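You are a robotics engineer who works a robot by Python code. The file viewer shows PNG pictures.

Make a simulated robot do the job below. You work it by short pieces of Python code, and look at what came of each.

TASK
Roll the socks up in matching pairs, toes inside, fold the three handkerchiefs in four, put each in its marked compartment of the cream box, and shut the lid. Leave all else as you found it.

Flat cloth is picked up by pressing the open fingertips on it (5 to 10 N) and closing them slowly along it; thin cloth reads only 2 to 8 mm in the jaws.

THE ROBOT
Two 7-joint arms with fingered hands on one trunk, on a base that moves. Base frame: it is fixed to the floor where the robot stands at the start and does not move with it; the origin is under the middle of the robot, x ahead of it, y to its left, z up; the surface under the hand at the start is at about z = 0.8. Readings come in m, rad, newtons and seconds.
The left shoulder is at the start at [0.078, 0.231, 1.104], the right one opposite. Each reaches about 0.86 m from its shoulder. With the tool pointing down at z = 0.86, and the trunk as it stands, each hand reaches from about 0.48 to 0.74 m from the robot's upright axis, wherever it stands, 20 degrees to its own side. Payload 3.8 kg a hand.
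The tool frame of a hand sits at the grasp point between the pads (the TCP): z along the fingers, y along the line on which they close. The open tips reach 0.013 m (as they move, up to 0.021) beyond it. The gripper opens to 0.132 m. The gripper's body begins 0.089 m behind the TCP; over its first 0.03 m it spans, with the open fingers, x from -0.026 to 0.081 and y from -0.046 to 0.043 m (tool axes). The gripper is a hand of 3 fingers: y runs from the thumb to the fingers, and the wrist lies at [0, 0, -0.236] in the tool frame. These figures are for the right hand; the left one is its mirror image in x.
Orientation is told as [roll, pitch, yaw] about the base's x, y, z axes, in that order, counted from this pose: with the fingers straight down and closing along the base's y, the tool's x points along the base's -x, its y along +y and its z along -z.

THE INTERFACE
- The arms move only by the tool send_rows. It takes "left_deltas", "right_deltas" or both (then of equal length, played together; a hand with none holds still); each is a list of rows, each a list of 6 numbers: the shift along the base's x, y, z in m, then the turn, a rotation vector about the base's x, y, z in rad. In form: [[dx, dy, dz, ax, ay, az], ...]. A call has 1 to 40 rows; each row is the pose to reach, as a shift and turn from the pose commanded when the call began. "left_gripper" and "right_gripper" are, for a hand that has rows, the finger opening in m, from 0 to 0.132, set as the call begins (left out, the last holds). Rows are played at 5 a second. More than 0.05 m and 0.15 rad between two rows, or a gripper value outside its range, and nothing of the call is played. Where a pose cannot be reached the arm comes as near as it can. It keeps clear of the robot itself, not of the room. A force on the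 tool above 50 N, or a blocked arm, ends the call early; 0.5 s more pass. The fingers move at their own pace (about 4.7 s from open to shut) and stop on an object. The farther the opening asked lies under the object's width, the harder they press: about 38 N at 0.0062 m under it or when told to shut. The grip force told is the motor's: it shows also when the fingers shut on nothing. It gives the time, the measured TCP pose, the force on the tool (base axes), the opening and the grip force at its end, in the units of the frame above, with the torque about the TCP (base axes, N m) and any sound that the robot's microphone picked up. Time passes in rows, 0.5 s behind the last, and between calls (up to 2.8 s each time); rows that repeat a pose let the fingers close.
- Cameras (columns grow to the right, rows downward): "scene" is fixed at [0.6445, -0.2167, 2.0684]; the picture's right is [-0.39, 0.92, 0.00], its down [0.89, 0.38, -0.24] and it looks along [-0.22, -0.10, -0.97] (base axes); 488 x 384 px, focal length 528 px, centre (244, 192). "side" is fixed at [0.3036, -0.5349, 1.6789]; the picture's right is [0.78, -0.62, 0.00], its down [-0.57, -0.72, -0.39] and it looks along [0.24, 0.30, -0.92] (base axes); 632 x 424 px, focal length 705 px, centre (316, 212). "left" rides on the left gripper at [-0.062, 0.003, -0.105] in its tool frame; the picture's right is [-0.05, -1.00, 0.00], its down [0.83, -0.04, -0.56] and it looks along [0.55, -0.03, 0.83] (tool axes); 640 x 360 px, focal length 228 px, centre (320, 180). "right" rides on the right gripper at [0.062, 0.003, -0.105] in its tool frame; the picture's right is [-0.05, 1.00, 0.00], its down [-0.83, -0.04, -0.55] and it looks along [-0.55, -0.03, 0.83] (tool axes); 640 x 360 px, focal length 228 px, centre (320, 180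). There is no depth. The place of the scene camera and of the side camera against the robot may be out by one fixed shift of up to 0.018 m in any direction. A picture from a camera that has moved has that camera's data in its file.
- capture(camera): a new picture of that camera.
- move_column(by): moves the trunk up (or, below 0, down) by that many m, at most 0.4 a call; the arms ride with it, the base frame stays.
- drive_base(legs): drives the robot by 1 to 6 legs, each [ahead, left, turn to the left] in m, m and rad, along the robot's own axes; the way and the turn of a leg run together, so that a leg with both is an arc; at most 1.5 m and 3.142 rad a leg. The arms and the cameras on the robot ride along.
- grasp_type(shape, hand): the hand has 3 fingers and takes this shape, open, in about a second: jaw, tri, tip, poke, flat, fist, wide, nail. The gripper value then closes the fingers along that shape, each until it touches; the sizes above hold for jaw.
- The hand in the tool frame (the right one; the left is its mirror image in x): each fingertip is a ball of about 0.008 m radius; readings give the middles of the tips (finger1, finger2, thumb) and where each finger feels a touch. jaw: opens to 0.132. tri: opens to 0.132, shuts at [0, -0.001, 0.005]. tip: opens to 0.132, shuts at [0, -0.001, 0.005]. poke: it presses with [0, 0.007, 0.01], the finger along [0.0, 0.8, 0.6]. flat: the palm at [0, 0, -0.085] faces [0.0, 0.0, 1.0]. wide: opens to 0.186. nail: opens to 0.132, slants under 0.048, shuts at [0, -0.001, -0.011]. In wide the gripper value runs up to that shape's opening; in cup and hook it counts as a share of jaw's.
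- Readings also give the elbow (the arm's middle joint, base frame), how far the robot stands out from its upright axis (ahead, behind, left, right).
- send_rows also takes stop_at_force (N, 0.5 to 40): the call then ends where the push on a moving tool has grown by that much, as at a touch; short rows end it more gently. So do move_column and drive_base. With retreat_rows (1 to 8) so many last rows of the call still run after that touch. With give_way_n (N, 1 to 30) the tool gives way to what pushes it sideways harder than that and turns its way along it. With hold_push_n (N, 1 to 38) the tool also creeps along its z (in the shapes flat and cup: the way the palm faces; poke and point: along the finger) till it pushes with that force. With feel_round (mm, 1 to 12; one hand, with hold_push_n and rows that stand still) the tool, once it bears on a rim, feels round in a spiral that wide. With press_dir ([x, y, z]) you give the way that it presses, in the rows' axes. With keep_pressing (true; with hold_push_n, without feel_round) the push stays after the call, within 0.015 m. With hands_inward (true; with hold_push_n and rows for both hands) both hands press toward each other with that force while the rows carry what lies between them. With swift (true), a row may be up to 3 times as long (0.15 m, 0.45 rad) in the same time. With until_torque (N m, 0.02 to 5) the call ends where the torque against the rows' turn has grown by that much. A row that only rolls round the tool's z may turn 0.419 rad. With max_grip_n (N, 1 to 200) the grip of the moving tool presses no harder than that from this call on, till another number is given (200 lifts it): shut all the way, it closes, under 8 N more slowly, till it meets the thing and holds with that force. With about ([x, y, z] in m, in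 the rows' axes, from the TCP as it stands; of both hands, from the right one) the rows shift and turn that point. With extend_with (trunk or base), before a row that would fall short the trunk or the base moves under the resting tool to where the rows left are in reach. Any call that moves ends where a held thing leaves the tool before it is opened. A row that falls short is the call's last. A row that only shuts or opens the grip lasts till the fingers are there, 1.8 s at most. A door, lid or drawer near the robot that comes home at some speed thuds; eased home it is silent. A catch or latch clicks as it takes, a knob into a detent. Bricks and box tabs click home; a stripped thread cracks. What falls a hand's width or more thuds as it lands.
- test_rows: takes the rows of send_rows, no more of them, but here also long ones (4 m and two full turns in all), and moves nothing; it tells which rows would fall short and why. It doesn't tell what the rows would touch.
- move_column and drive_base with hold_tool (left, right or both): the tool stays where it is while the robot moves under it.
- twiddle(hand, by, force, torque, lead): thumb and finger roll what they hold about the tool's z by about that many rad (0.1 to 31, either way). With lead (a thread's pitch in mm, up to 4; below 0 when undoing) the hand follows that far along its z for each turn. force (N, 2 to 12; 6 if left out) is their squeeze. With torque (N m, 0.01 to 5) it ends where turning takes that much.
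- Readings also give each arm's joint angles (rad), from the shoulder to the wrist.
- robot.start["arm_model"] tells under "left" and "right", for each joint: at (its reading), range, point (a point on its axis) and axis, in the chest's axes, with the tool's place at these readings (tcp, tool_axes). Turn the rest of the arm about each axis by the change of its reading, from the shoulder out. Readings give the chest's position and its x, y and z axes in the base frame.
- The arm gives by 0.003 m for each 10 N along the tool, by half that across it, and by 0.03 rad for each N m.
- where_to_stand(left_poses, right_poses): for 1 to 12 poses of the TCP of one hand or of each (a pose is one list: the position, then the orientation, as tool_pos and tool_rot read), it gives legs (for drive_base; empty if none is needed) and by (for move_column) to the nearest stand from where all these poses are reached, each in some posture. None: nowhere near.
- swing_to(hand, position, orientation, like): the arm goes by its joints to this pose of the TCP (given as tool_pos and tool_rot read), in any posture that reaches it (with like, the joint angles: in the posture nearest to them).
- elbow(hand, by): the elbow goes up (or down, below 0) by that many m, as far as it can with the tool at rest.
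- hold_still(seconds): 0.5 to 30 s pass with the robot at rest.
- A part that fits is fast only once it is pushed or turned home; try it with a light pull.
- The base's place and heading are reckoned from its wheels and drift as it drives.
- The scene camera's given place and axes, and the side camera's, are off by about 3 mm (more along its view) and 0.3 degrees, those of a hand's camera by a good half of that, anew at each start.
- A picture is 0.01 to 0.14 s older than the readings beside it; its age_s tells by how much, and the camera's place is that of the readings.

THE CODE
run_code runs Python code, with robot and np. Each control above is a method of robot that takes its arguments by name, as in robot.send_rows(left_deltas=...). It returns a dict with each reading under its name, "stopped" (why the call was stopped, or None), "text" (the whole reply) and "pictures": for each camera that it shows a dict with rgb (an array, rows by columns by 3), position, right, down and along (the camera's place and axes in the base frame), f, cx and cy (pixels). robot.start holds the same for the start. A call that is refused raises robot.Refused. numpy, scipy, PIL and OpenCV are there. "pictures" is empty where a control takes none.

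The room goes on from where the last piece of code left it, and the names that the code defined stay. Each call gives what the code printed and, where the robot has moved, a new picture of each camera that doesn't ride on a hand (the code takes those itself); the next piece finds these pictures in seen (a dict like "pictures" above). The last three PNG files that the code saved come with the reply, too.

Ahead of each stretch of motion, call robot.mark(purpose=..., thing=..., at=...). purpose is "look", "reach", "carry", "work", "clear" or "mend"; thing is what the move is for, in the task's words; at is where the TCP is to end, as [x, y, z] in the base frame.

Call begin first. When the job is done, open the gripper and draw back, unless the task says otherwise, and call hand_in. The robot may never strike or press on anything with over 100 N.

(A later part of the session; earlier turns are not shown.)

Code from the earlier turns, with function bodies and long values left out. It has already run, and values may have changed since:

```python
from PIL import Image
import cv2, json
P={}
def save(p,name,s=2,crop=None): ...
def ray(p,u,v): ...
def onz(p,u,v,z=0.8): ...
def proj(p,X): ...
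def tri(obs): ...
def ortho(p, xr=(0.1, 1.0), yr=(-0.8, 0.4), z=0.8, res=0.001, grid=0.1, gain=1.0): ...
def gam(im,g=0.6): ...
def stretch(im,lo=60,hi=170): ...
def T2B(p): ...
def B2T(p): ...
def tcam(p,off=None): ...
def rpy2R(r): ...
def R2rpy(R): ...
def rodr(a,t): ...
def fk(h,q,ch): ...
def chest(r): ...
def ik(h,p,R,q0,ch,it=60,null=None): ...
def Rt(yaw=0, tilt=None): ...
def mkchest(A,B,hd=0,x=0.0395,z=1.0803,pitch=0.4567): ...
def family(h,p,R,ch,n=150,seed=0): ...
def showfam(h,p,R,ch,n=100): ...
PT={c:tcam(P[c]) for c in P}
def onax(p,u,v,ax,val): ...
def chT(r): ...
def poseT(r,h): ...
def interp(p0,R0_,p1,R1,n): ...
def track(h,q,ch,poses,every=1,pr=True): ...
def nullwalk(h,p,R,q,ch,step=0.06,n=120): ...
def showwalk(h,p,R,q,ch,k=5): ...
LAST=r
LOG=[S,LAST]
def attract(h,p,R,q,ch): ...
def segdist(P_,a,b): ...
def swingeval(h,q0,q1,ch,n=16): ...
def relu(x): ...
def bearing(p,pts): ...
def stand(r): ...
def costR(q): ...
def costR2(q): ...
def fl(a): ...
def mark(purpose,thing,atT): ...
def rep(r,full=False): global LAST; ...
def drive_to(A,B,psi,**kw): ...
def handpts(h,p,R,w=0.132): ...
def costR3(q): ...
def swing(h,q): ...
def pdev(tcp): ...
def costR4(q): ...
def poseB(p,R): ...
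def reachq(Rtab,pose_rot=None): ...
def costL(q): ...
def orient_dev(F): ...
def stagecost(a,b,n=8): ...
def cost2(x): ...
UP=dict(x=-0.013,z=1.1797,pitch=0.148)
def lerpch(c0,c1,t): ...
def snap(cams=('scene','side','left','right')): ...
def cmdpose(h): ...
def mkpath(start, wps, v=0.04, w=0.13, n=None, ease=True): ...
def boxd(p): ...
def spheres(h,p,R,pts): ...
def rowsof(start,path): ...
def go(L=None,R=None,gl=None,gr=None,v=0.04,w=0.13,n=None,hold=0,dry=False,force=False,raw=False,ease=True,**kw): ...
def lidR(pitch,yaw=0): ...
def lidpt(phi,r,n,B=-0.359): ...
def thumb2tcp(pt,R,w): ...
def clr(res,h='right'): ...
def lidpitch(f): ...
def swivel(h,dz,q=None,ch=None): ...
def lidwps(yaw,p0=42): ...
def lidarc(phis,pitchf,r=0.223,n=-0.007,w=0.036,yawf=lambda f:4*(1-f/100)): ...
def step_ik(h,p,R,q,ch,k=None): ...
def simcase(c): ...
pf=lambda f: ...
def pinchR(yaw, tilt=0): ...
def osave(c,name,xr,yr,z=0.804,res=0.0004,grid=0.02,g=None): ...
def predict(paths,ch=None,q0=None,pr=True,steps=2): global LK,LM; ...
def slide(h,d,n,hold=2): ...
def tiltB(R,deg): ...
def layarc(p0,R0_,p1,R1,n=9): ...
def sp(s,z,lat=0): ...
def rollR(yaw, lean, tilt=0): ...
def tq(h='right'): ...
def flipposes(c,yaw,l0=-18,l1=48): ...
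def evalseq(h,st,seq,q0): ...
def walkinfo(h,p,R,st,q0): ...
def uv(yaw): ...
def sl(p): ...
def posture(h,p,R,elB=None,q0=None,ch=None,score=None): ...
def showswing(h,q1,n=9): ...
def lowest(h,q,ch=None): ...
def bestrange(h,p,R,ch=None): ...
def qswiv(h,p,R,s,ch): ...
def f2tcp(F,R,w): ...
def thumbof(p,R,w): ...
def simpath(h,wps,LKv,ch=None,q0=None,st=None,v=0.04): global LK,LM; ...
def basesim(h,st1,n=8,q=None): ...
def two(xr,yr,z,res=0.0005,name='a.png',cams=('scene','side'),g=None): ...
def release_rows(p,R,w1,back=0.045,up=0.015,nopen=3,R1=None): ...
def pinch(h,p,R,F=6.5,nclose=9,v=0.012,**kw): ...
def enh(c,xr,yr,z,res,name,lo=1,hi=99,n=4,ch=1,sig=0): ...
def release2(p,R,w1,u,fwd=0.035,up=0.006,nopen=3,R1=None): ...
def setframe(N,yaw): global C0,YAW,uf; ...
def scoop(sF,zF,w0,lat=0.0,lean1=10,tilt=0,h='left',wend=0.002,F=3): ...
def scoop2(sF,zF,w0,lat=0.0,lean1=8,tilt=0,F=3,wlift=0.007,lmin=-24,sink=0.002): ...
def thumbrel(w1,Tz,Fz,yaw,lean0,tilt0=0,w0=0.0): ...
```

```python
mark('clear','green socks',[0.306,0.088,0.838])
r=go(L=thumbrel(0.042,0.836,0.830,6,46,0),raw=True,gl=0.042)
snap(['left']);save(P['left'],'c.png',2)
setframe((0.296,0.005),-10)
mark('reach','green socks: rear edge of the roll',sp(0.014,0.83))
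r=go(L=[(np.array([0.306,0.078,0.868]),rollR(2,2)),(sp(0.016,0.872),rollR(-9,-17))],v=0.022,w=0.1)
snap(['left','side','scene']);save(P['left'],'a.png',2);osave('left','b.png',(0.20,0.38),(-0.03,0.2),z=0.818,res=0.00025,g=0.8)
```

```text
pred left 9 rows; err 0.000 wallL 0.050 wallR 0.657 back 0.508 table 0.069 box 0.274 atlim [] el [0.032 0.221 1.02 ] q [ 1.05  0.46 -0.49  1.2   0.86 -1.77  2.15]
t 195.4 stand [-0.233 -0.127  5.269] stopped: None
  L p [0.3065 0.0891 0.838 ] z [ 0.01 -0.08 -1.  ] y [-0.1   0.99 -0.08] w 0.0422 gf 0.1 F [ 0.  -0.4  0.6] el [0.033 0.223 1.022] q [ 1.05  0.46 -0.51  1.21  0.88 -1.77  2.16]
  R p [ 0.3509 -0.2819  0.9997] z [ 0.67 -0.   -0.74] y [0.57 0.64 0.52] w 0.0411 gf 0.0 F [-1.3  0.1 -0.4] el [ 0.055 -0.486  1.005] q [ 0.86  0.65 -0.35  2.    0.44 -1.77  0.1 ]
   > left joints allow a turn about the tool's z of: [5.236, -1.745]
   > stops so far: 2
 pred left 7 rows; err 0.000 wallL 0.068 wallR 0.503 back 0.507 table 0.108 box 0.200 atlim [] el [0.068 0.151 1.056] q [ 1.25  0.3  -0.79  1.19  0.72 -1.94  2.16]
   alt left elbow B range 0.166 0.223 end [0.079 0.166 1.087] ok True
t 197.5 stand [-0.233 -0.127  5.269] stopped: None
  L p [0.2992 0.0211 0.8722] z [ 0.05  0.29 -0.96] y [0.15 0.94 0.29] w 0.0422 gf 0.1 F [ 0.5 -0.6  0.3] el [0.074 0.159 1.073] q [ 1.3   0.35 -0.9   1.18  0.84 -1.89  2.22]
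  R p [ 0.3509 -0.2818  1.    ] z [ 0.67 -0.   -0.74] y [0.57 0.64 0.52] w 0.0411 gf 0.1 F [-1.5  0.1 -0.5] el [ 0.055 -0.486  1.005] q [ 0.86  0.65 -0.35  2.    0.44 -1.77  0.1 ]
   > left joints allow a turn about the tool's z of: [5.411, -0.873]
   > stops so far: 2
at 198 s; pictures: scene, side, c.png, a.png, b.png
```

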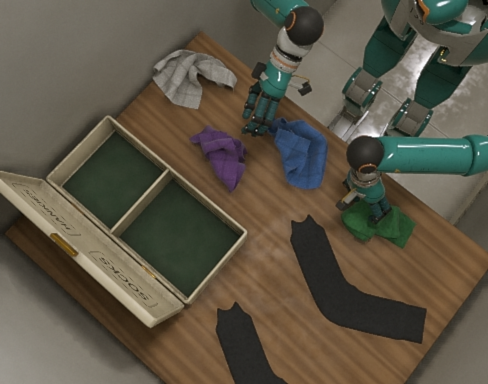

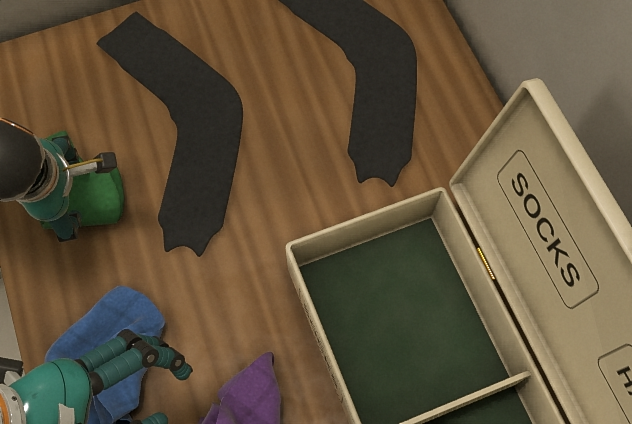

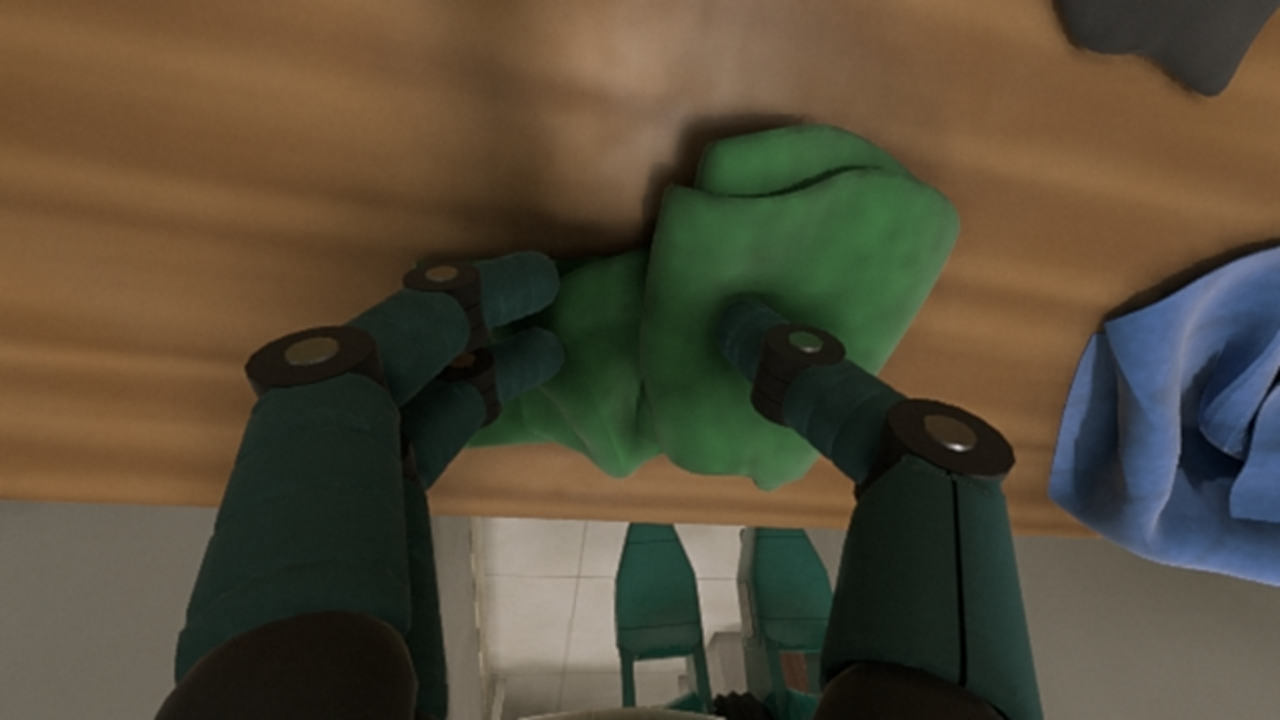

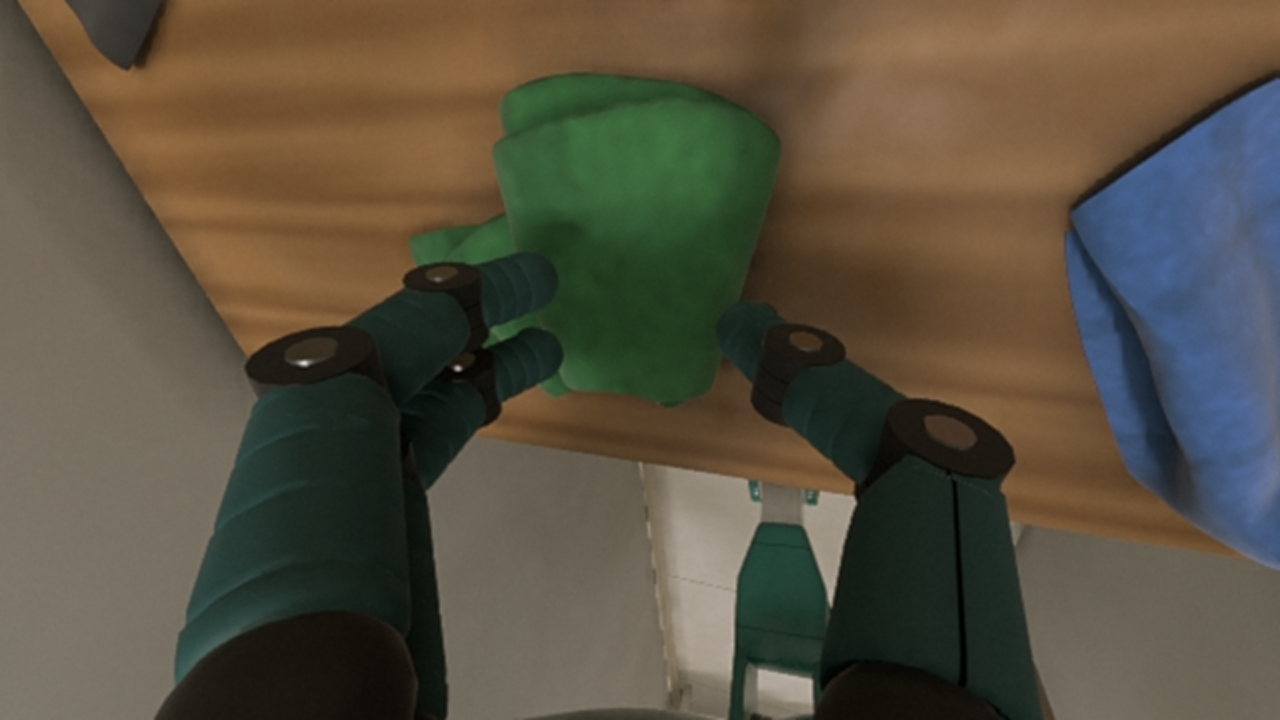

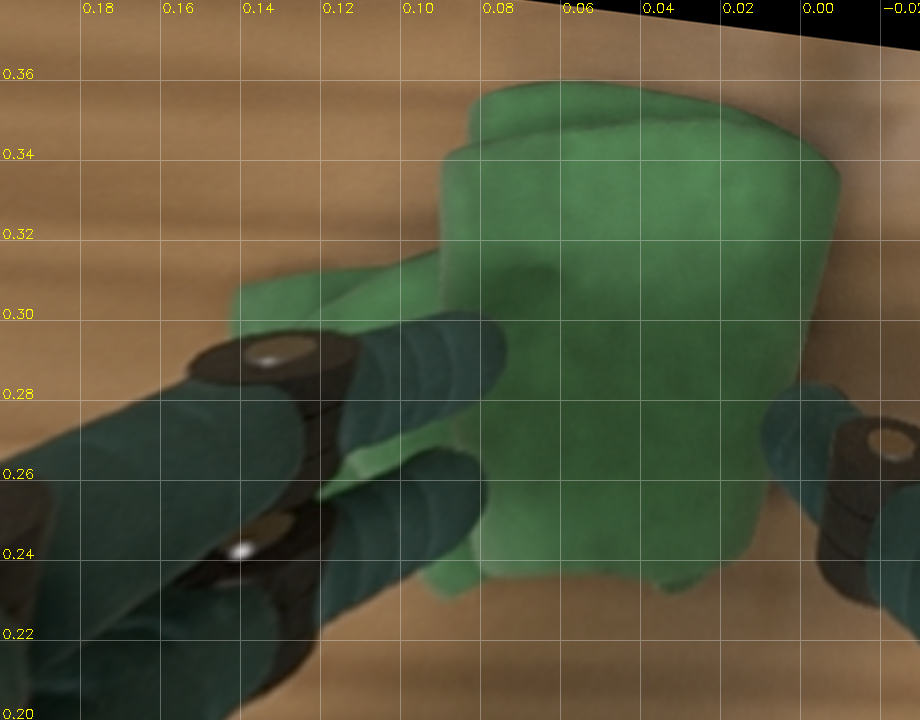

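```python
setframe((0.294,0.0),-12)
mark('work','green socks: last turn',[0.285,0.075,0.843])
r=scoop2(0.044,0.830,0.0425,lat=-0.002,lmin=-27)
snap(['left','side']);save(P['left'],'a.png',2);save(P['side'],'b.png',5,(0,100,200,280))
```

```text
lean0 -17.7 thumb [-0.013 -0.002]
 pred left 5 rows; err 0.000 wallL 0.132 wallR 0.494 back 0.521 table 0.083 box 0.185 atlim [] el [0.066 0.154 1.053] q [ 1.25  0.31 -0.96  1.15  0.8  -1.8   2.19]
   alt left elbow B range 0.16 0.162 end [0.074 0.16  1.072] ok True
t 198.9 stand [-0.233 -0.127  5.269] stopped: None
  L p [0.2948 0.0159 0.8277] z [ 0.06  0.3  -0.95] y [0.2  0.93 0.3 ] w 0.0422 gf 0.1 F [ 0.3 -0.   2. ] el [0.066 0.154 1.052] q [ 1.24  0.31 -0.95  1.15  0.79 -1.81  2.18]
  R p [ 0.3508 -0.2818  0.9998] z [ 0.67 -0.   -0.74] y [0.57 0.64 0.52] w 0.0411 gf 0.1 F [-1.3 -0.1 -0.5] el [ 0.055 -0.486  1.005] q [ 0.86  0.65 -0.35  2.    0.44 -1.77  0.1 ]
   > left joints allow a turn about the tool's z of: [5.236, -1.571]
   > stops so far: 2
 pred left 2 rows; err 0.000 wallL 0.138 wallR 0.494 back 0.526 table 0.082 box 0.185 atlim [] el [0.066 0.152 1.052] q [ 1.24  0.31 -0.95  1.15  0.79 -1.81  2.18]
t 199.8 stand [-0.233 -0.127  5.269] stopped: None
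  L p [0.2947 0.0158 0.8273] z [ 0.06  0.3  -0.95] y [0.2  0.93 0.3 ] w 0.0428 gf 0.0 F [ 0.6 -0.2  2.3] el [0.067 0.153 1.052] q [ 1.24  0.31 -0.95  1.15  0.79 -1.81  2.18]
  R p [ 0.3507 -0.2819  0.9996] z [ 0.67 -0.   -0.74] y [0.57 0.64 0.51] w 0.0411 gf 0.0 F [-1.3  0.  -0.4] el [ 0.055 -0.486  1.005] q [ 0.86  0.65 -0.35  2.    0.44 -1.77  0.1 ]
   > left_mean force: [0.41, -0.25, 2.16]
   > right_mean force: [-1.24, 0.44, -0.46]
   > left joints allow a turn about the tool's z of: [5.236, -1.571]
   > stops so far: 2
[-0.067  0.137 -0.009] []
F0 [0.3008 0.0445 0.8314] thumb [ 0.289  -0.0112  0.8143]
 pred left 12 rows; err 0.000 wallL 0.076 wallR 0.471 back 0.512 table 0.074 box 0.183 atlim [] el [0.046 0.214 1.041] q [ 1.13  0.47 -0.69  1.18  1.06 -1.68  1.97]
   alt left elbow B range 0.141 0.228 end [0.053 0.228 1.065] ok True
t 203.2 stand [-0.233 -0.127  5.269] stopped: None
  L p [0.2995 0.0383 0.8367] z [-0.02 -0.14 -0.99] y [ 0.21  0.97 -0.14] w 0.0048 gf 14.7 F [-0.   1.   2.9] el [0.045 0.214 1.036] q [ 1.12  0.46 -0.66  1.19  1.04 -1.69  1.96]
  R p [ 0.3507 -0.2818  0.9998] z [ 0.67 -0.   -0.74] y [0.57 0.64 0.52] w 0.0411 gf 0.0 F [-1.4  0.  -0.5] el [ 0.055 -0.486  1.005] q [ 0.86  0.65 -0.35  2.    0.44 -1.77  0.1 ]
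   > left joints allow a turn about the tool's z of: [5.061, -1.92]
   > stops so far: 2
at 204 s; pictures: scene, side, a.png, b.png
```

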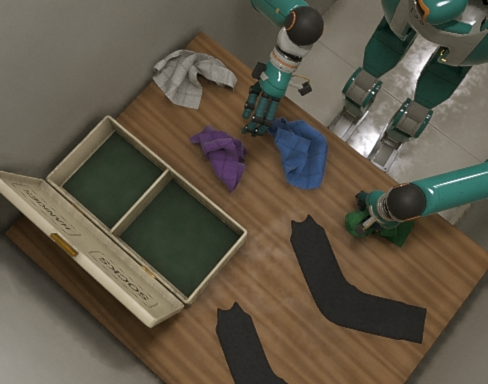

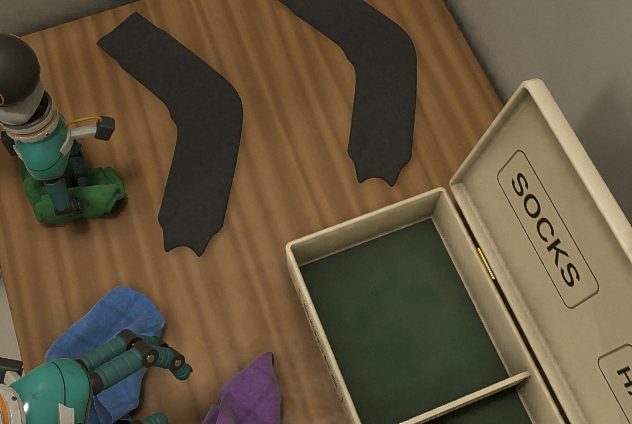

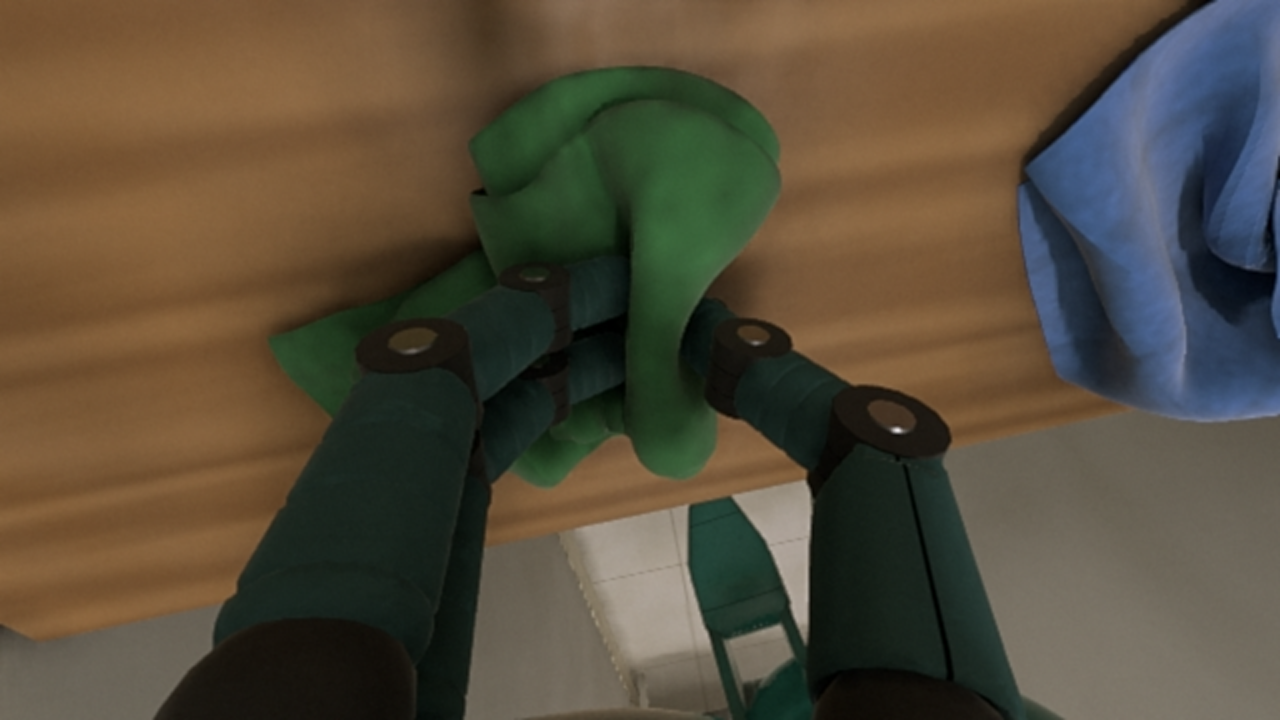

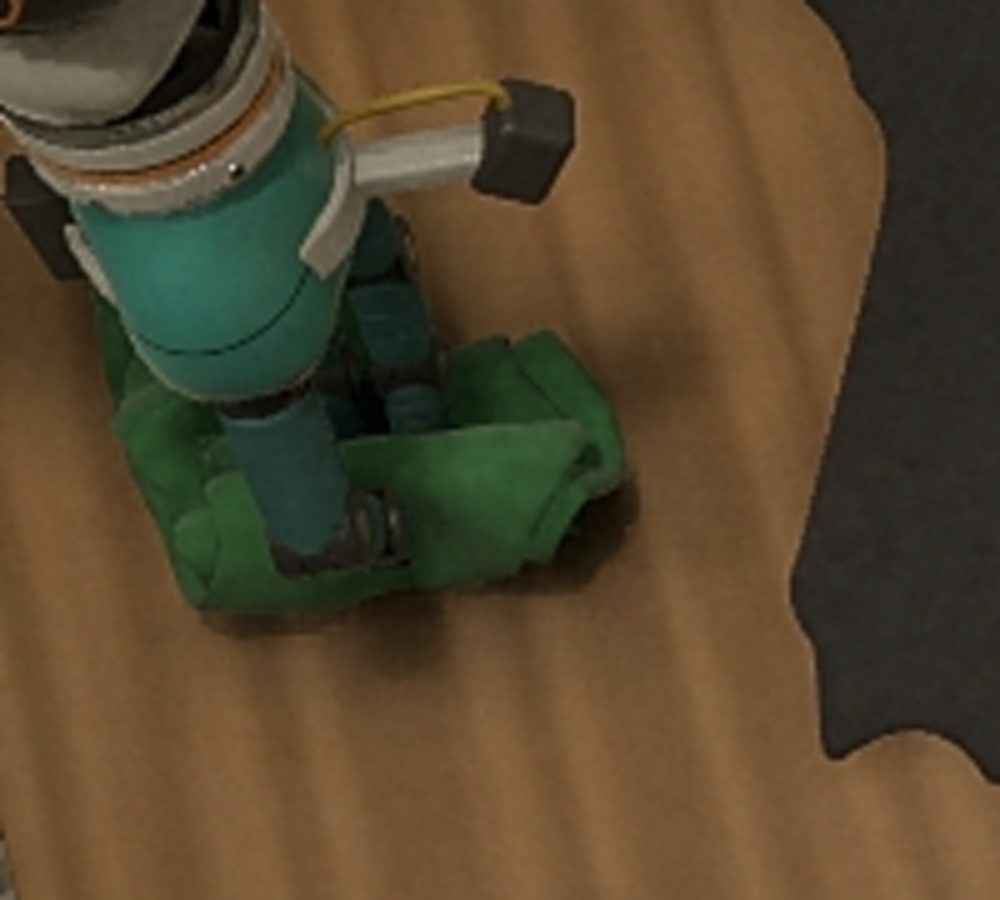

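```python
r=go(L=[(np.array([0.305,0.022,0.858]),rollR(-10,14)),(np.array([0.31,-0.008,0.876]),rollR(-5,24)),(np.array([0.304,0.027,0.869]),rollR(1,37)),(np.array([0.30,0.050,0.844]),rollR(5,45))],v=0.017,w=0.09)
snap(['left','side','scene']);save(P['left'],'a.png',2);save(P['side'],'b.png',5,(0,120,200,300));two((0.2,0.42),(-0.08,0.24),0.815,res=0.00035,name='c.png')
```

```text
pred left 10 rows; err 0.000 wallL 0.039 wallR 0.594 back 0.500 table 0.073 box 0.218 atlim [] el [-0.01   0.251  0.983] q [ 0.86  0.5  -0.27  1.15  1.38 -1.51  1.88]
t 206.2 stand [-0.233 -0.127  5.269] stopped: None
  L p [0.3003 0.0509 0.8442] z [ 0.06 -0.71 -0.71] y [-0.06  0.7  -0.71] w 0.0048 gf 14.7 F [-1.2  0.3  0.1] el [-0.011  0.249  0.982] q [ 0.86  0.49 -0.26  1.15  1.37 -1.52  1.87]
  R p [ 0.3508 -0.2819  1.    ] z [ 0.67 -0.   -0.74] y [0.57 0.64 0.52] w 0.0411 gf 0.0 F [-1.5 -0.  -0.6] el [ 0.055 -0.486  1.005] q [ 0.86  0.65 -0.35  2.    0.44 -1.77  0.1 ]
   > left joints allow a turn about the tool's z of: [4.887, -1.571]
   > stops so far: 2
at 207 s; pictures: scene, side, a.png, b.png, c.png
```

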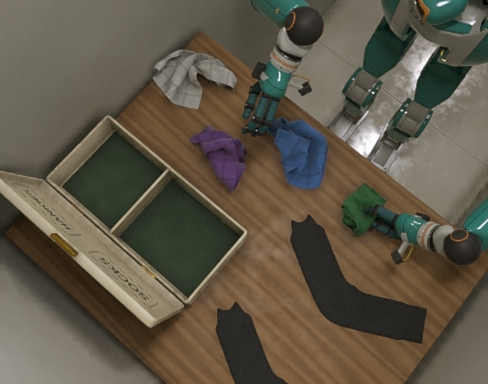

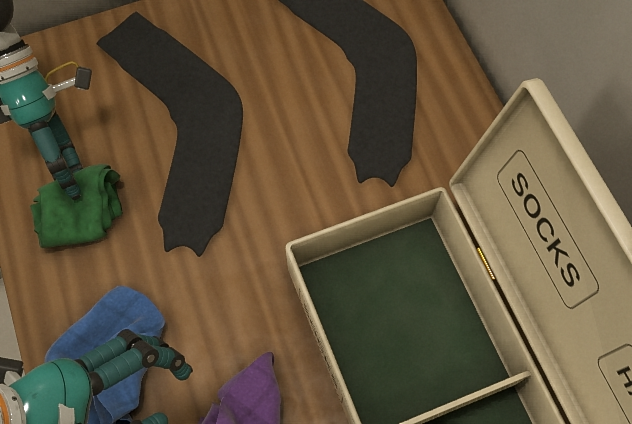

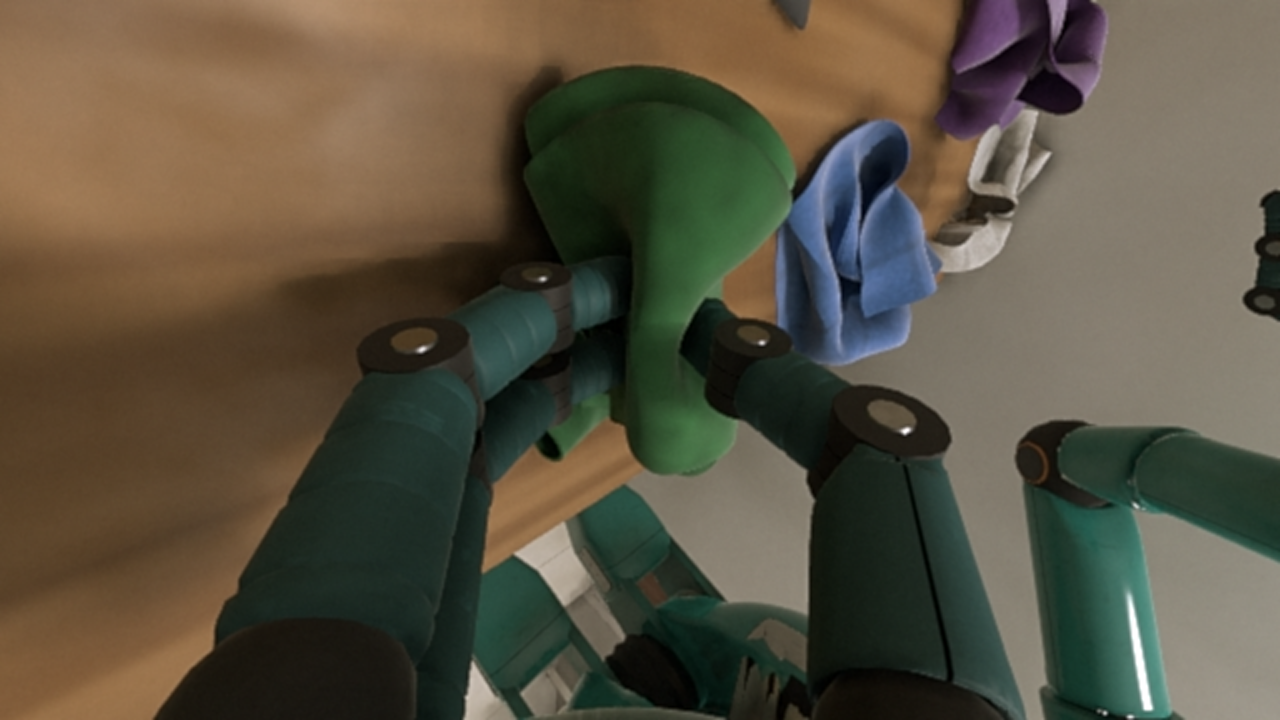

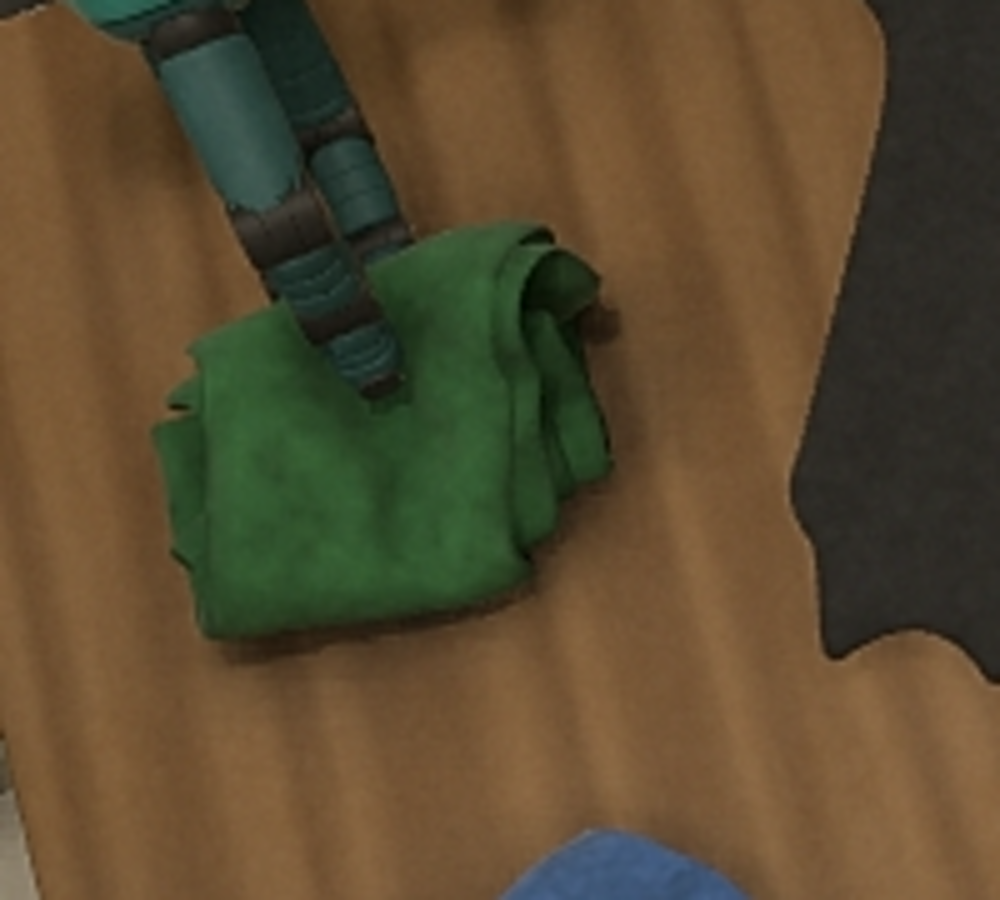

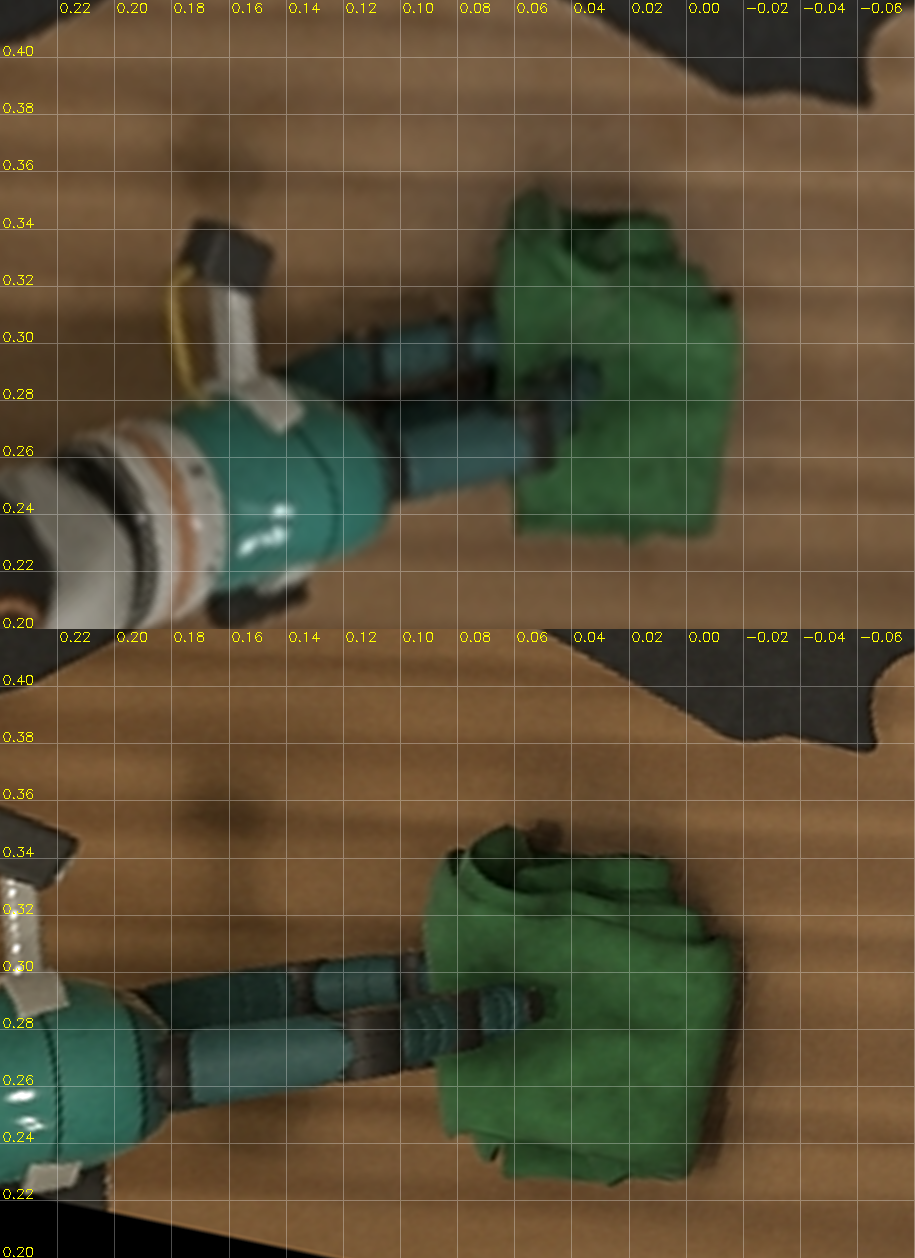

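```python
mark('clear','green sock roll',[0.297,0.07,0.84])
p,R=cmdpose('left');print(thumbof(p,R,0.005))
r=go(L=thumbrel(0.042,0.8385,0.830,5,45,0,w0=0.005),raw=True,gl=0.042)
snap(['left','side']);save(P['left'],'a.png',2);save(P['side'],'b.png',5,(0,120,200,300))
```

```text
[0.30043936 0.03969486 0.84897124]
 pred left 8 rows; err 0.000 wallL 0.038 wallR 0.641 back 0.517 table 0.074 box 0.266 atlim [] el [0.032 0.232 1.027] q [ 1.06  0.5  -0.59  1.26  0.99 -1.71  2.22]
t 208.4 stand [-0.233 -0.127  5.269] stopped: None
  L p [0.2978 0.0694 0.8393] z [ 0.   -0.13 -0.99] y [-0.09  0.99 -0.12] w 0.0422 gf 0.1 F [ 0.  -0.8  1.2] el [0.034 0.233 1.03 ] q [ 1.07  0.51 -0.61  1.25  1.01 -1.71  2.22]
  R p [ 0.3508 -0.282   0.9998] z [ 0.67 -0.   -0.74] y [0.57 0.64 0.52] w 0.0411 gf 0.1 F [-1.4  0.  -0.5] el [ 0.055 -0.486  1.005] q [ 0.86  0.65 -0.35  2.    0.44 -1.77  0.1 ]
   > left joints allow a turn about the tool's z of: [5.236, -1.745]
   > stops so far: 2
at 209 s; pictures: scene, side, a.png, b.png
```

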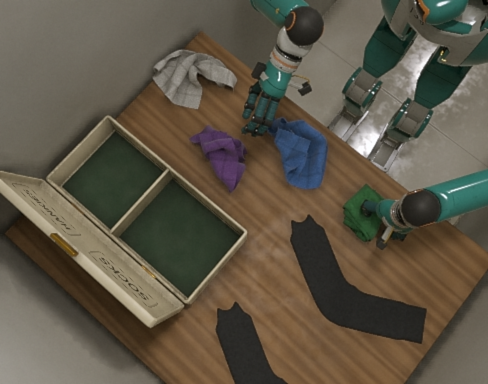

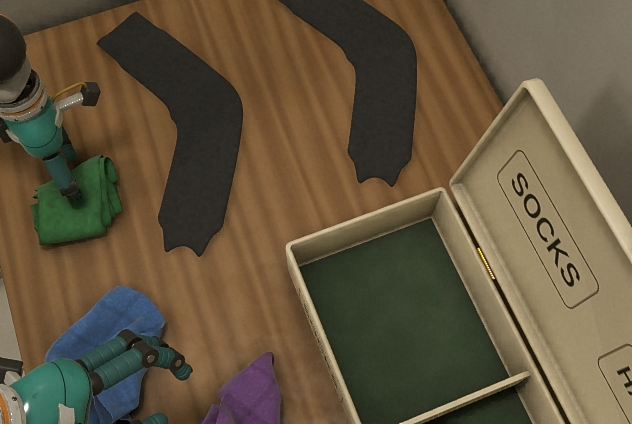

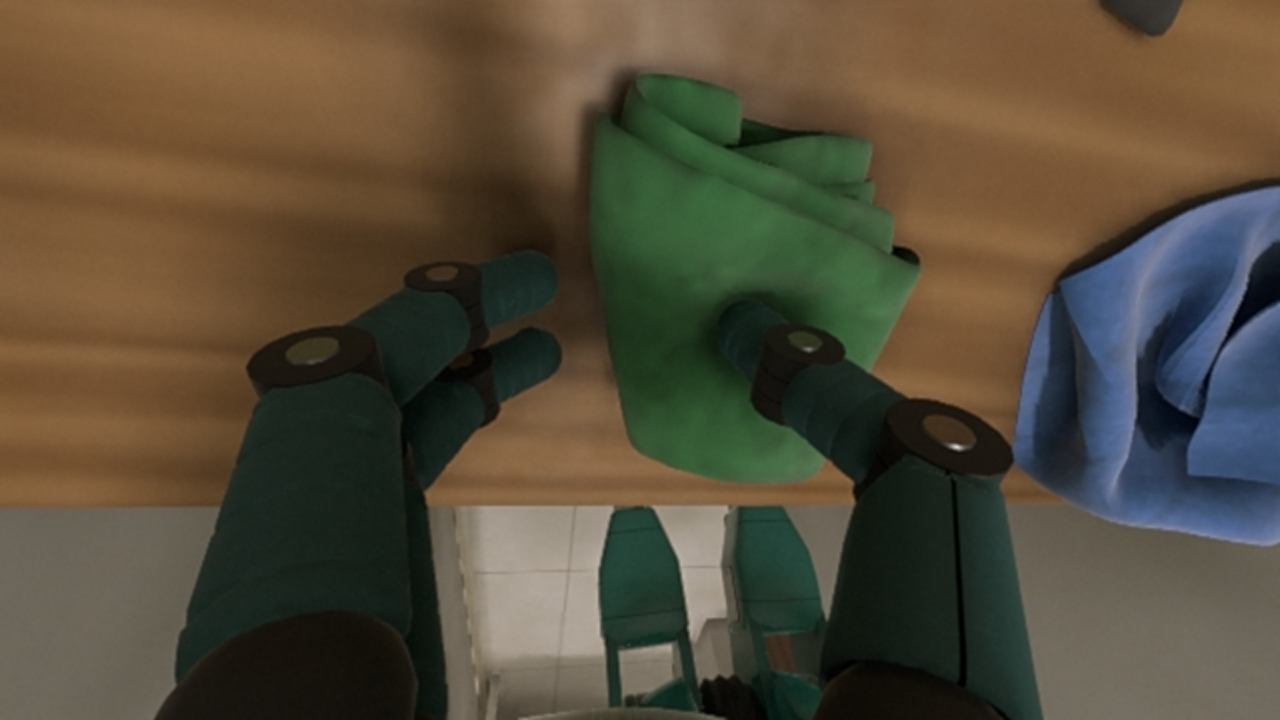

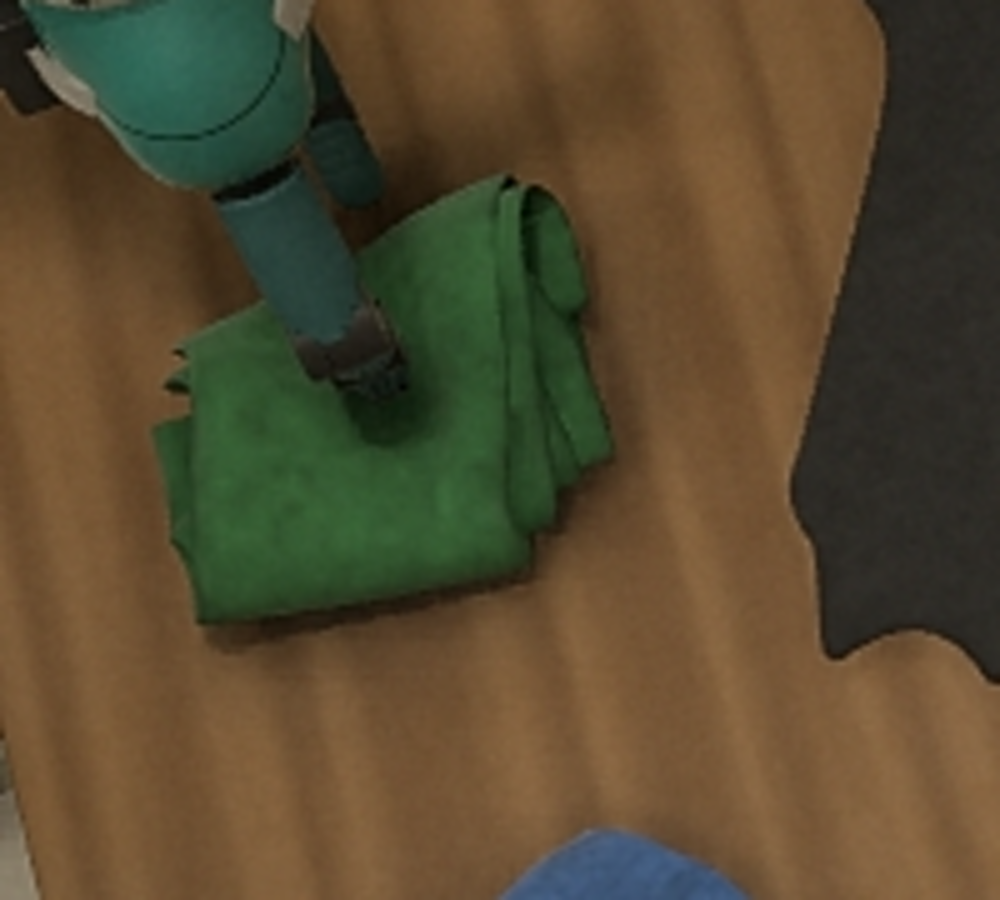

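```python
print([l for l in LAST['text'].split('\n') if l.startswith(('trunk','stands','chest','robot x'))])
seenz=set()
for r in [robot.start]+LOG:
    try:
        ch=chT(r);st=stand(r);key=round(ch[0][2],2)
    except Exception as e: continue
    if key in seenz: continue
    seenz.add(key);h=np.radians(st[2]);d=ch[0][:2]-st[:2]
    sh=fk('left',np.array(r['left_joint angles']),ch)[2][1];ds=sh[:2]-st[:2]
    print('t',r.get('t'),'chest x %.3f z %.3f'%(d@[np.cos(h),np.sin(h)],ch[0][2]),'pitch %.3f'%np.arcsin(-ch[1][2,0]),'shoulder x %.3f z %.3f'%(ds@[np.cos(h),np.sin(h)],sh[2]),[l for l in r['text'].split('\n') if l.startswith(('trunk','stands'))])
for i,r in enumerate(LOG[:30]): print(i,r['t'],np.round(stand(r),3),round(chT(r)[0][2],3))
```

```text
['trunk travel left (down, up): [-0.476, 0.005]', 'robot x, y, heading: [-0.2599, -0.0542, -0.203]', 'stands out: [0.63, 0.28, 0.41, 0.47]', 'chest position: [-0.2692, -0.0463, 1.1794]', 'chest axes: [[0.9692, -0.1964, -0.1486], [0.1986, 0.9801, 0.0001], [0.1456, -0.0296, 0.9889]]']
t 0.0 chest x 0.039 z 1.080 pitch 0.457 shoulder x 0.078 z 1.104 ['trunk travel left (down, up): [-0.381, 0.101]', 'stands out: [0.52, 0.28, 0.3, 0.57]']
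t 1.0 chest x 0.034 z 1.097 pitch 0.423 shoulder x 0.073 z 1.121 ['trunk travel left (down, up): [-0.397, 0.084]', 'stands out: [0.52, 0.28, 0.3, 0.55]']
t 19.8 chest x -0.013 z 1.180 pitch 0.148 shoulder x 0.029 z 1.189 ['trunk travel left (down, up): [-0.476, 0.005]', 'stands out: [0.8, 0.28, 0.32, 0.5]']
0 0.0 [-0.00e+00  2.00e-03  1.69e+01] 1.08
1 1.0 [-0.00e+00  1.00e-03  1.69e+01] 1.097
2 2.5 [-0.038 -0.02  16.785] 1.097
3 4.1 [-0.04  -0.007  3.034] 1.097
4 6.0 [-0.04  -0.007  3.034] 1.097
5 8.3 [-0.04  -0.007  3.034] 1.097
6 9.8 [-0.04  -0.007  3.034] 1.097
7 11.4 [-3.8000e-02 -1.8000e-02  1.9192e+01] 1.097
8 13.6 [-3.8000e-02 -1.8000e-02  1.9192e+01] 1.098
9 16.8 [-3.8000e-02 -1.8000e-02  1.9192e+01] 1.097
10 18.2 [-0.008 -0.007  3.435] 1.097
11 19.8 [-0.008 -0.007  3.435] 1.18
12 21.6 [ 0.046 -0.089  5.441] 1.18
13 25.1 [ 0.046 -0.089  5.441] 1.18
14 26.1 [ 0.046 -0.089  5.441] 1.18
15 28.2 [ 0.046 -0.089  5.441] 1.18
16 31.2 [ 0.046 -0.089  5.441] 1.18
17 33.5 [ 0.046 -0.089  5.441] 1.18
18 36.6 [ 0.046 -0.089  5.441] 1.18
19 37.7 [ 0.046 -0.089  5.441] 1.18
20 39.5 [ 0.046 -0.089  5.441] 1.18
21 40.5 [ 0.046 -0.089  5.441] 1.18
22 43.2 [ 0.046 -0.089  5.441] 1.18
23 45.8 [ 0.046 -0.089  5.441] 1.18
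24 48.3 [ 0.046 -0.089  5.441] 1.18
25 50.6 [-0.171 -0.09   5.326] 1.18
26 53.4 [-0.172 -0.09   5.326] 1.18
27 55.7 [-0.172 -0.09   5.326] 1.18
28 58.3 [-0.172 -0.09   5.326] 1.18
29 61.2 [-0.172 -0.09   5.326] 1.18
at 209 s; pictures: none, as the robot has not moved
```

```python
snap(['scene','left'])
def drawbody(c,name,s,crop):
    p=PT[c];im=Image.fromarray(gam(p['rgb'],0.7)).crop(crop).resize(((crop[2]-crop[0])*s,(crop[3]-crop[1])*s),Image.BICUBIC);im=np.array(im)
    a,b,h=stand(LAST);h=np.radians(h);f=np.array([np.cos(h),np.sin(h)]);l=np.array([-np.sin(h),np.cos(h)])
    for z,col in [(0.8,(255,255,0)),(0.4,(0,255,255)),(0.05,(255,0,255))]:
        for x in (0,0.1,0.2):
            pts=np.array([np.r_[np.array([a,b])+f*x+l*y,z] for y in (-0.15,0.15)]);uv=((proj(p,pts)-crop[:2])*s).astype(int)
            cv2.line(im,tuple(map(int,uv[0])),tuple(map(int,uv[1])),col,1);cv2.putText(im,f'{x},{z}',tuple(map(int,uv[0])),0,0.4,col,1)
    Image.fromarray(im).save(name)
drawbody('scene','a.png',5,(300,0,488,180));drawbody('left','b.png',5,(240,220,460,360))
```

```text
at 209 s; pictures: a.png, b.png
```

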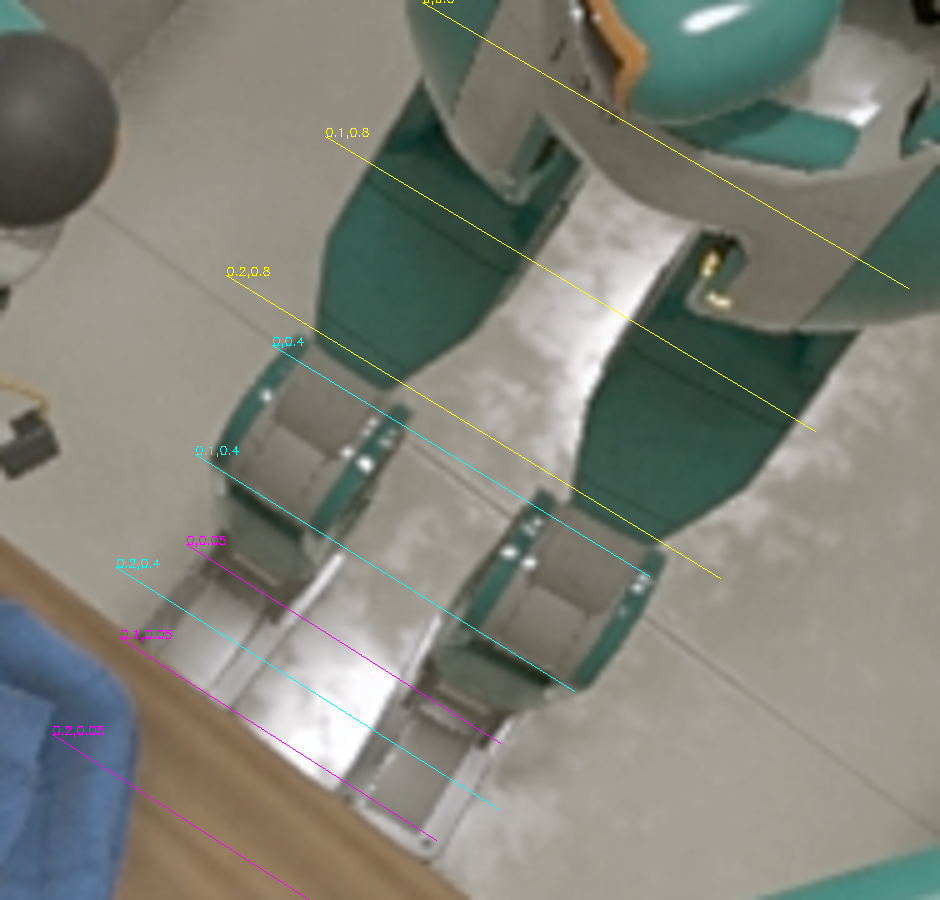

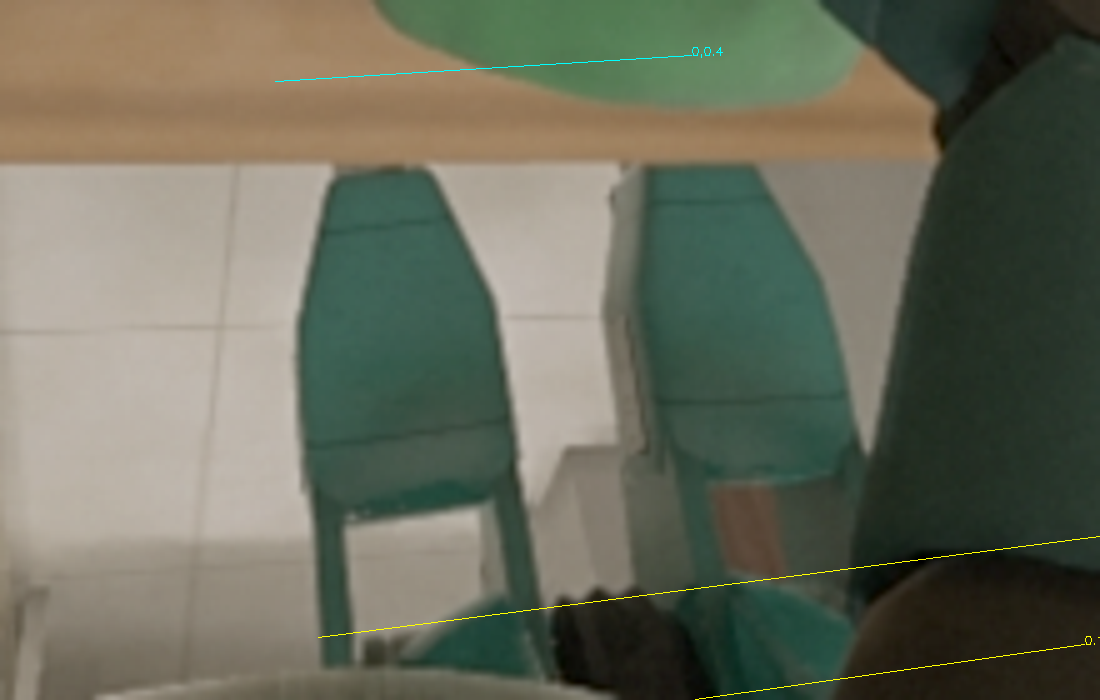

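```python
def camof(r,h='left'):
    p,R=poseT(r,h);s=-1 if h=='left' else 1
    if h=='left': a,b,c,d=[-0.062,0.003,-0.105],[-0.05,-1,0],[0.83,-0.04,-0.56],[0.55,-0.03,0.83]
    else: a,b,c,d=[0.062,0.003,-0.105],[-0.05,1,0],[-0.83,-0.04,-0.55],[-0.55,-0.03,0.83]
    n=lambda v:R@np.array(v)/np.linalg.norm(v)
    return dict(position=p+R@np.array(a),right=n(b),down=n(c),along=n(d),f=228,cx=320,cy=180)
rr=[r for r in LOG if abs(r['t']-145.7)<0.05][0];c1=camof(rr)
print(tri([(c1,492,279),(PT['scene'],443,57)]))
```

```text
(array([-0.11550211, -0.06070841,  0.89569634]), [array([-1.8,  1.3]), array([-2.5, -1. ])])
at 209 s; pictures: none, as the robot has not moved
```

```python
snap(['scene','side'])
osave('scene','a.png',(0.34,0.88),(-0.16,0.36),z=0.803,res=0.0005,g=0.8)
PL=np.array([0.702,0.258,0.82]);PR=np.array([0.697,-0.032,0.817])
for st in [(0.07,-0.05,3),(0.07,-0.06,6),(0.07,-0.04,6),(0.08,-0.05,5)]:
    ch=mkchest(*st,**UP);out=[]
    for tl in (0,8,14,20):
        q,e,pts=ik('left',PL,rollR(20,-4,tl),np.array([1.2,0.2,-0.2,0.8,0.2,-1.6,1.8]),ch,it=150)
        q2,e2,pts2=ik('right',PR,rollR(-25,-5,tl),np.array([1.2,0.0,-0.2,0.8,0.2,-1.6,0.6]),ch,it=150)
        out.append('t%d L e%.3f q4 %.2f | R e%.3f q4 %.2f'%(tl,e,q[3],e2,q2[3]))
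    print(st,out)
```

```text
(0.07, -0.05, 3) ['t0 L e0.015 q4 0.36 | R e0.016 q4 0.35', 't8 L e0.000 q4 0.63 | R e0.000 q4 0.46', 't14 L e0.000 q4 0.87 | R e0.000 q4 0.68', 't20 L e0.000 q4 1.04 | R e0.000 q4 0.81']
(0.07, -0.06, 6) ['t0 L e0.027 q4 0.35 | R e0.007 q4 0.30', 't8 L e0.000 q4 0.37 | R e0.000 q4 0.60', 't14 L e0.000 q4 0.74 | R e0.000 q4 0.77', 't20 L e0.000 q4 0.94 | R e0.000 q4 0.88']
(0.07, -0.04, 6) ['t0 L e0.025 q4 0.35 | R e0.000 q4 0.30', 't8 L e0.000 q4 0.42 | R e0.000 q4 0.71', 't14 L e0.000 q4 0.75 | R e0.000 q4 0.86', 't20 L e0.000 q4 0.95 | R e0.000 q4 0.96']
(0.08, -0.05, 5) ['t0 L e0.013 q4 0.37 | R e0.000 q4 0.35', 't8 L e0.000 q4 0.65 | R e0.000 q4 0.72', 't14 L e0.000 q4 0.89 | R e0.000 q4 0.86', 't20 L e0.000 q4 1.05 | R e0.000 q4 0.96']
at 209 s; pictures: a.png
```

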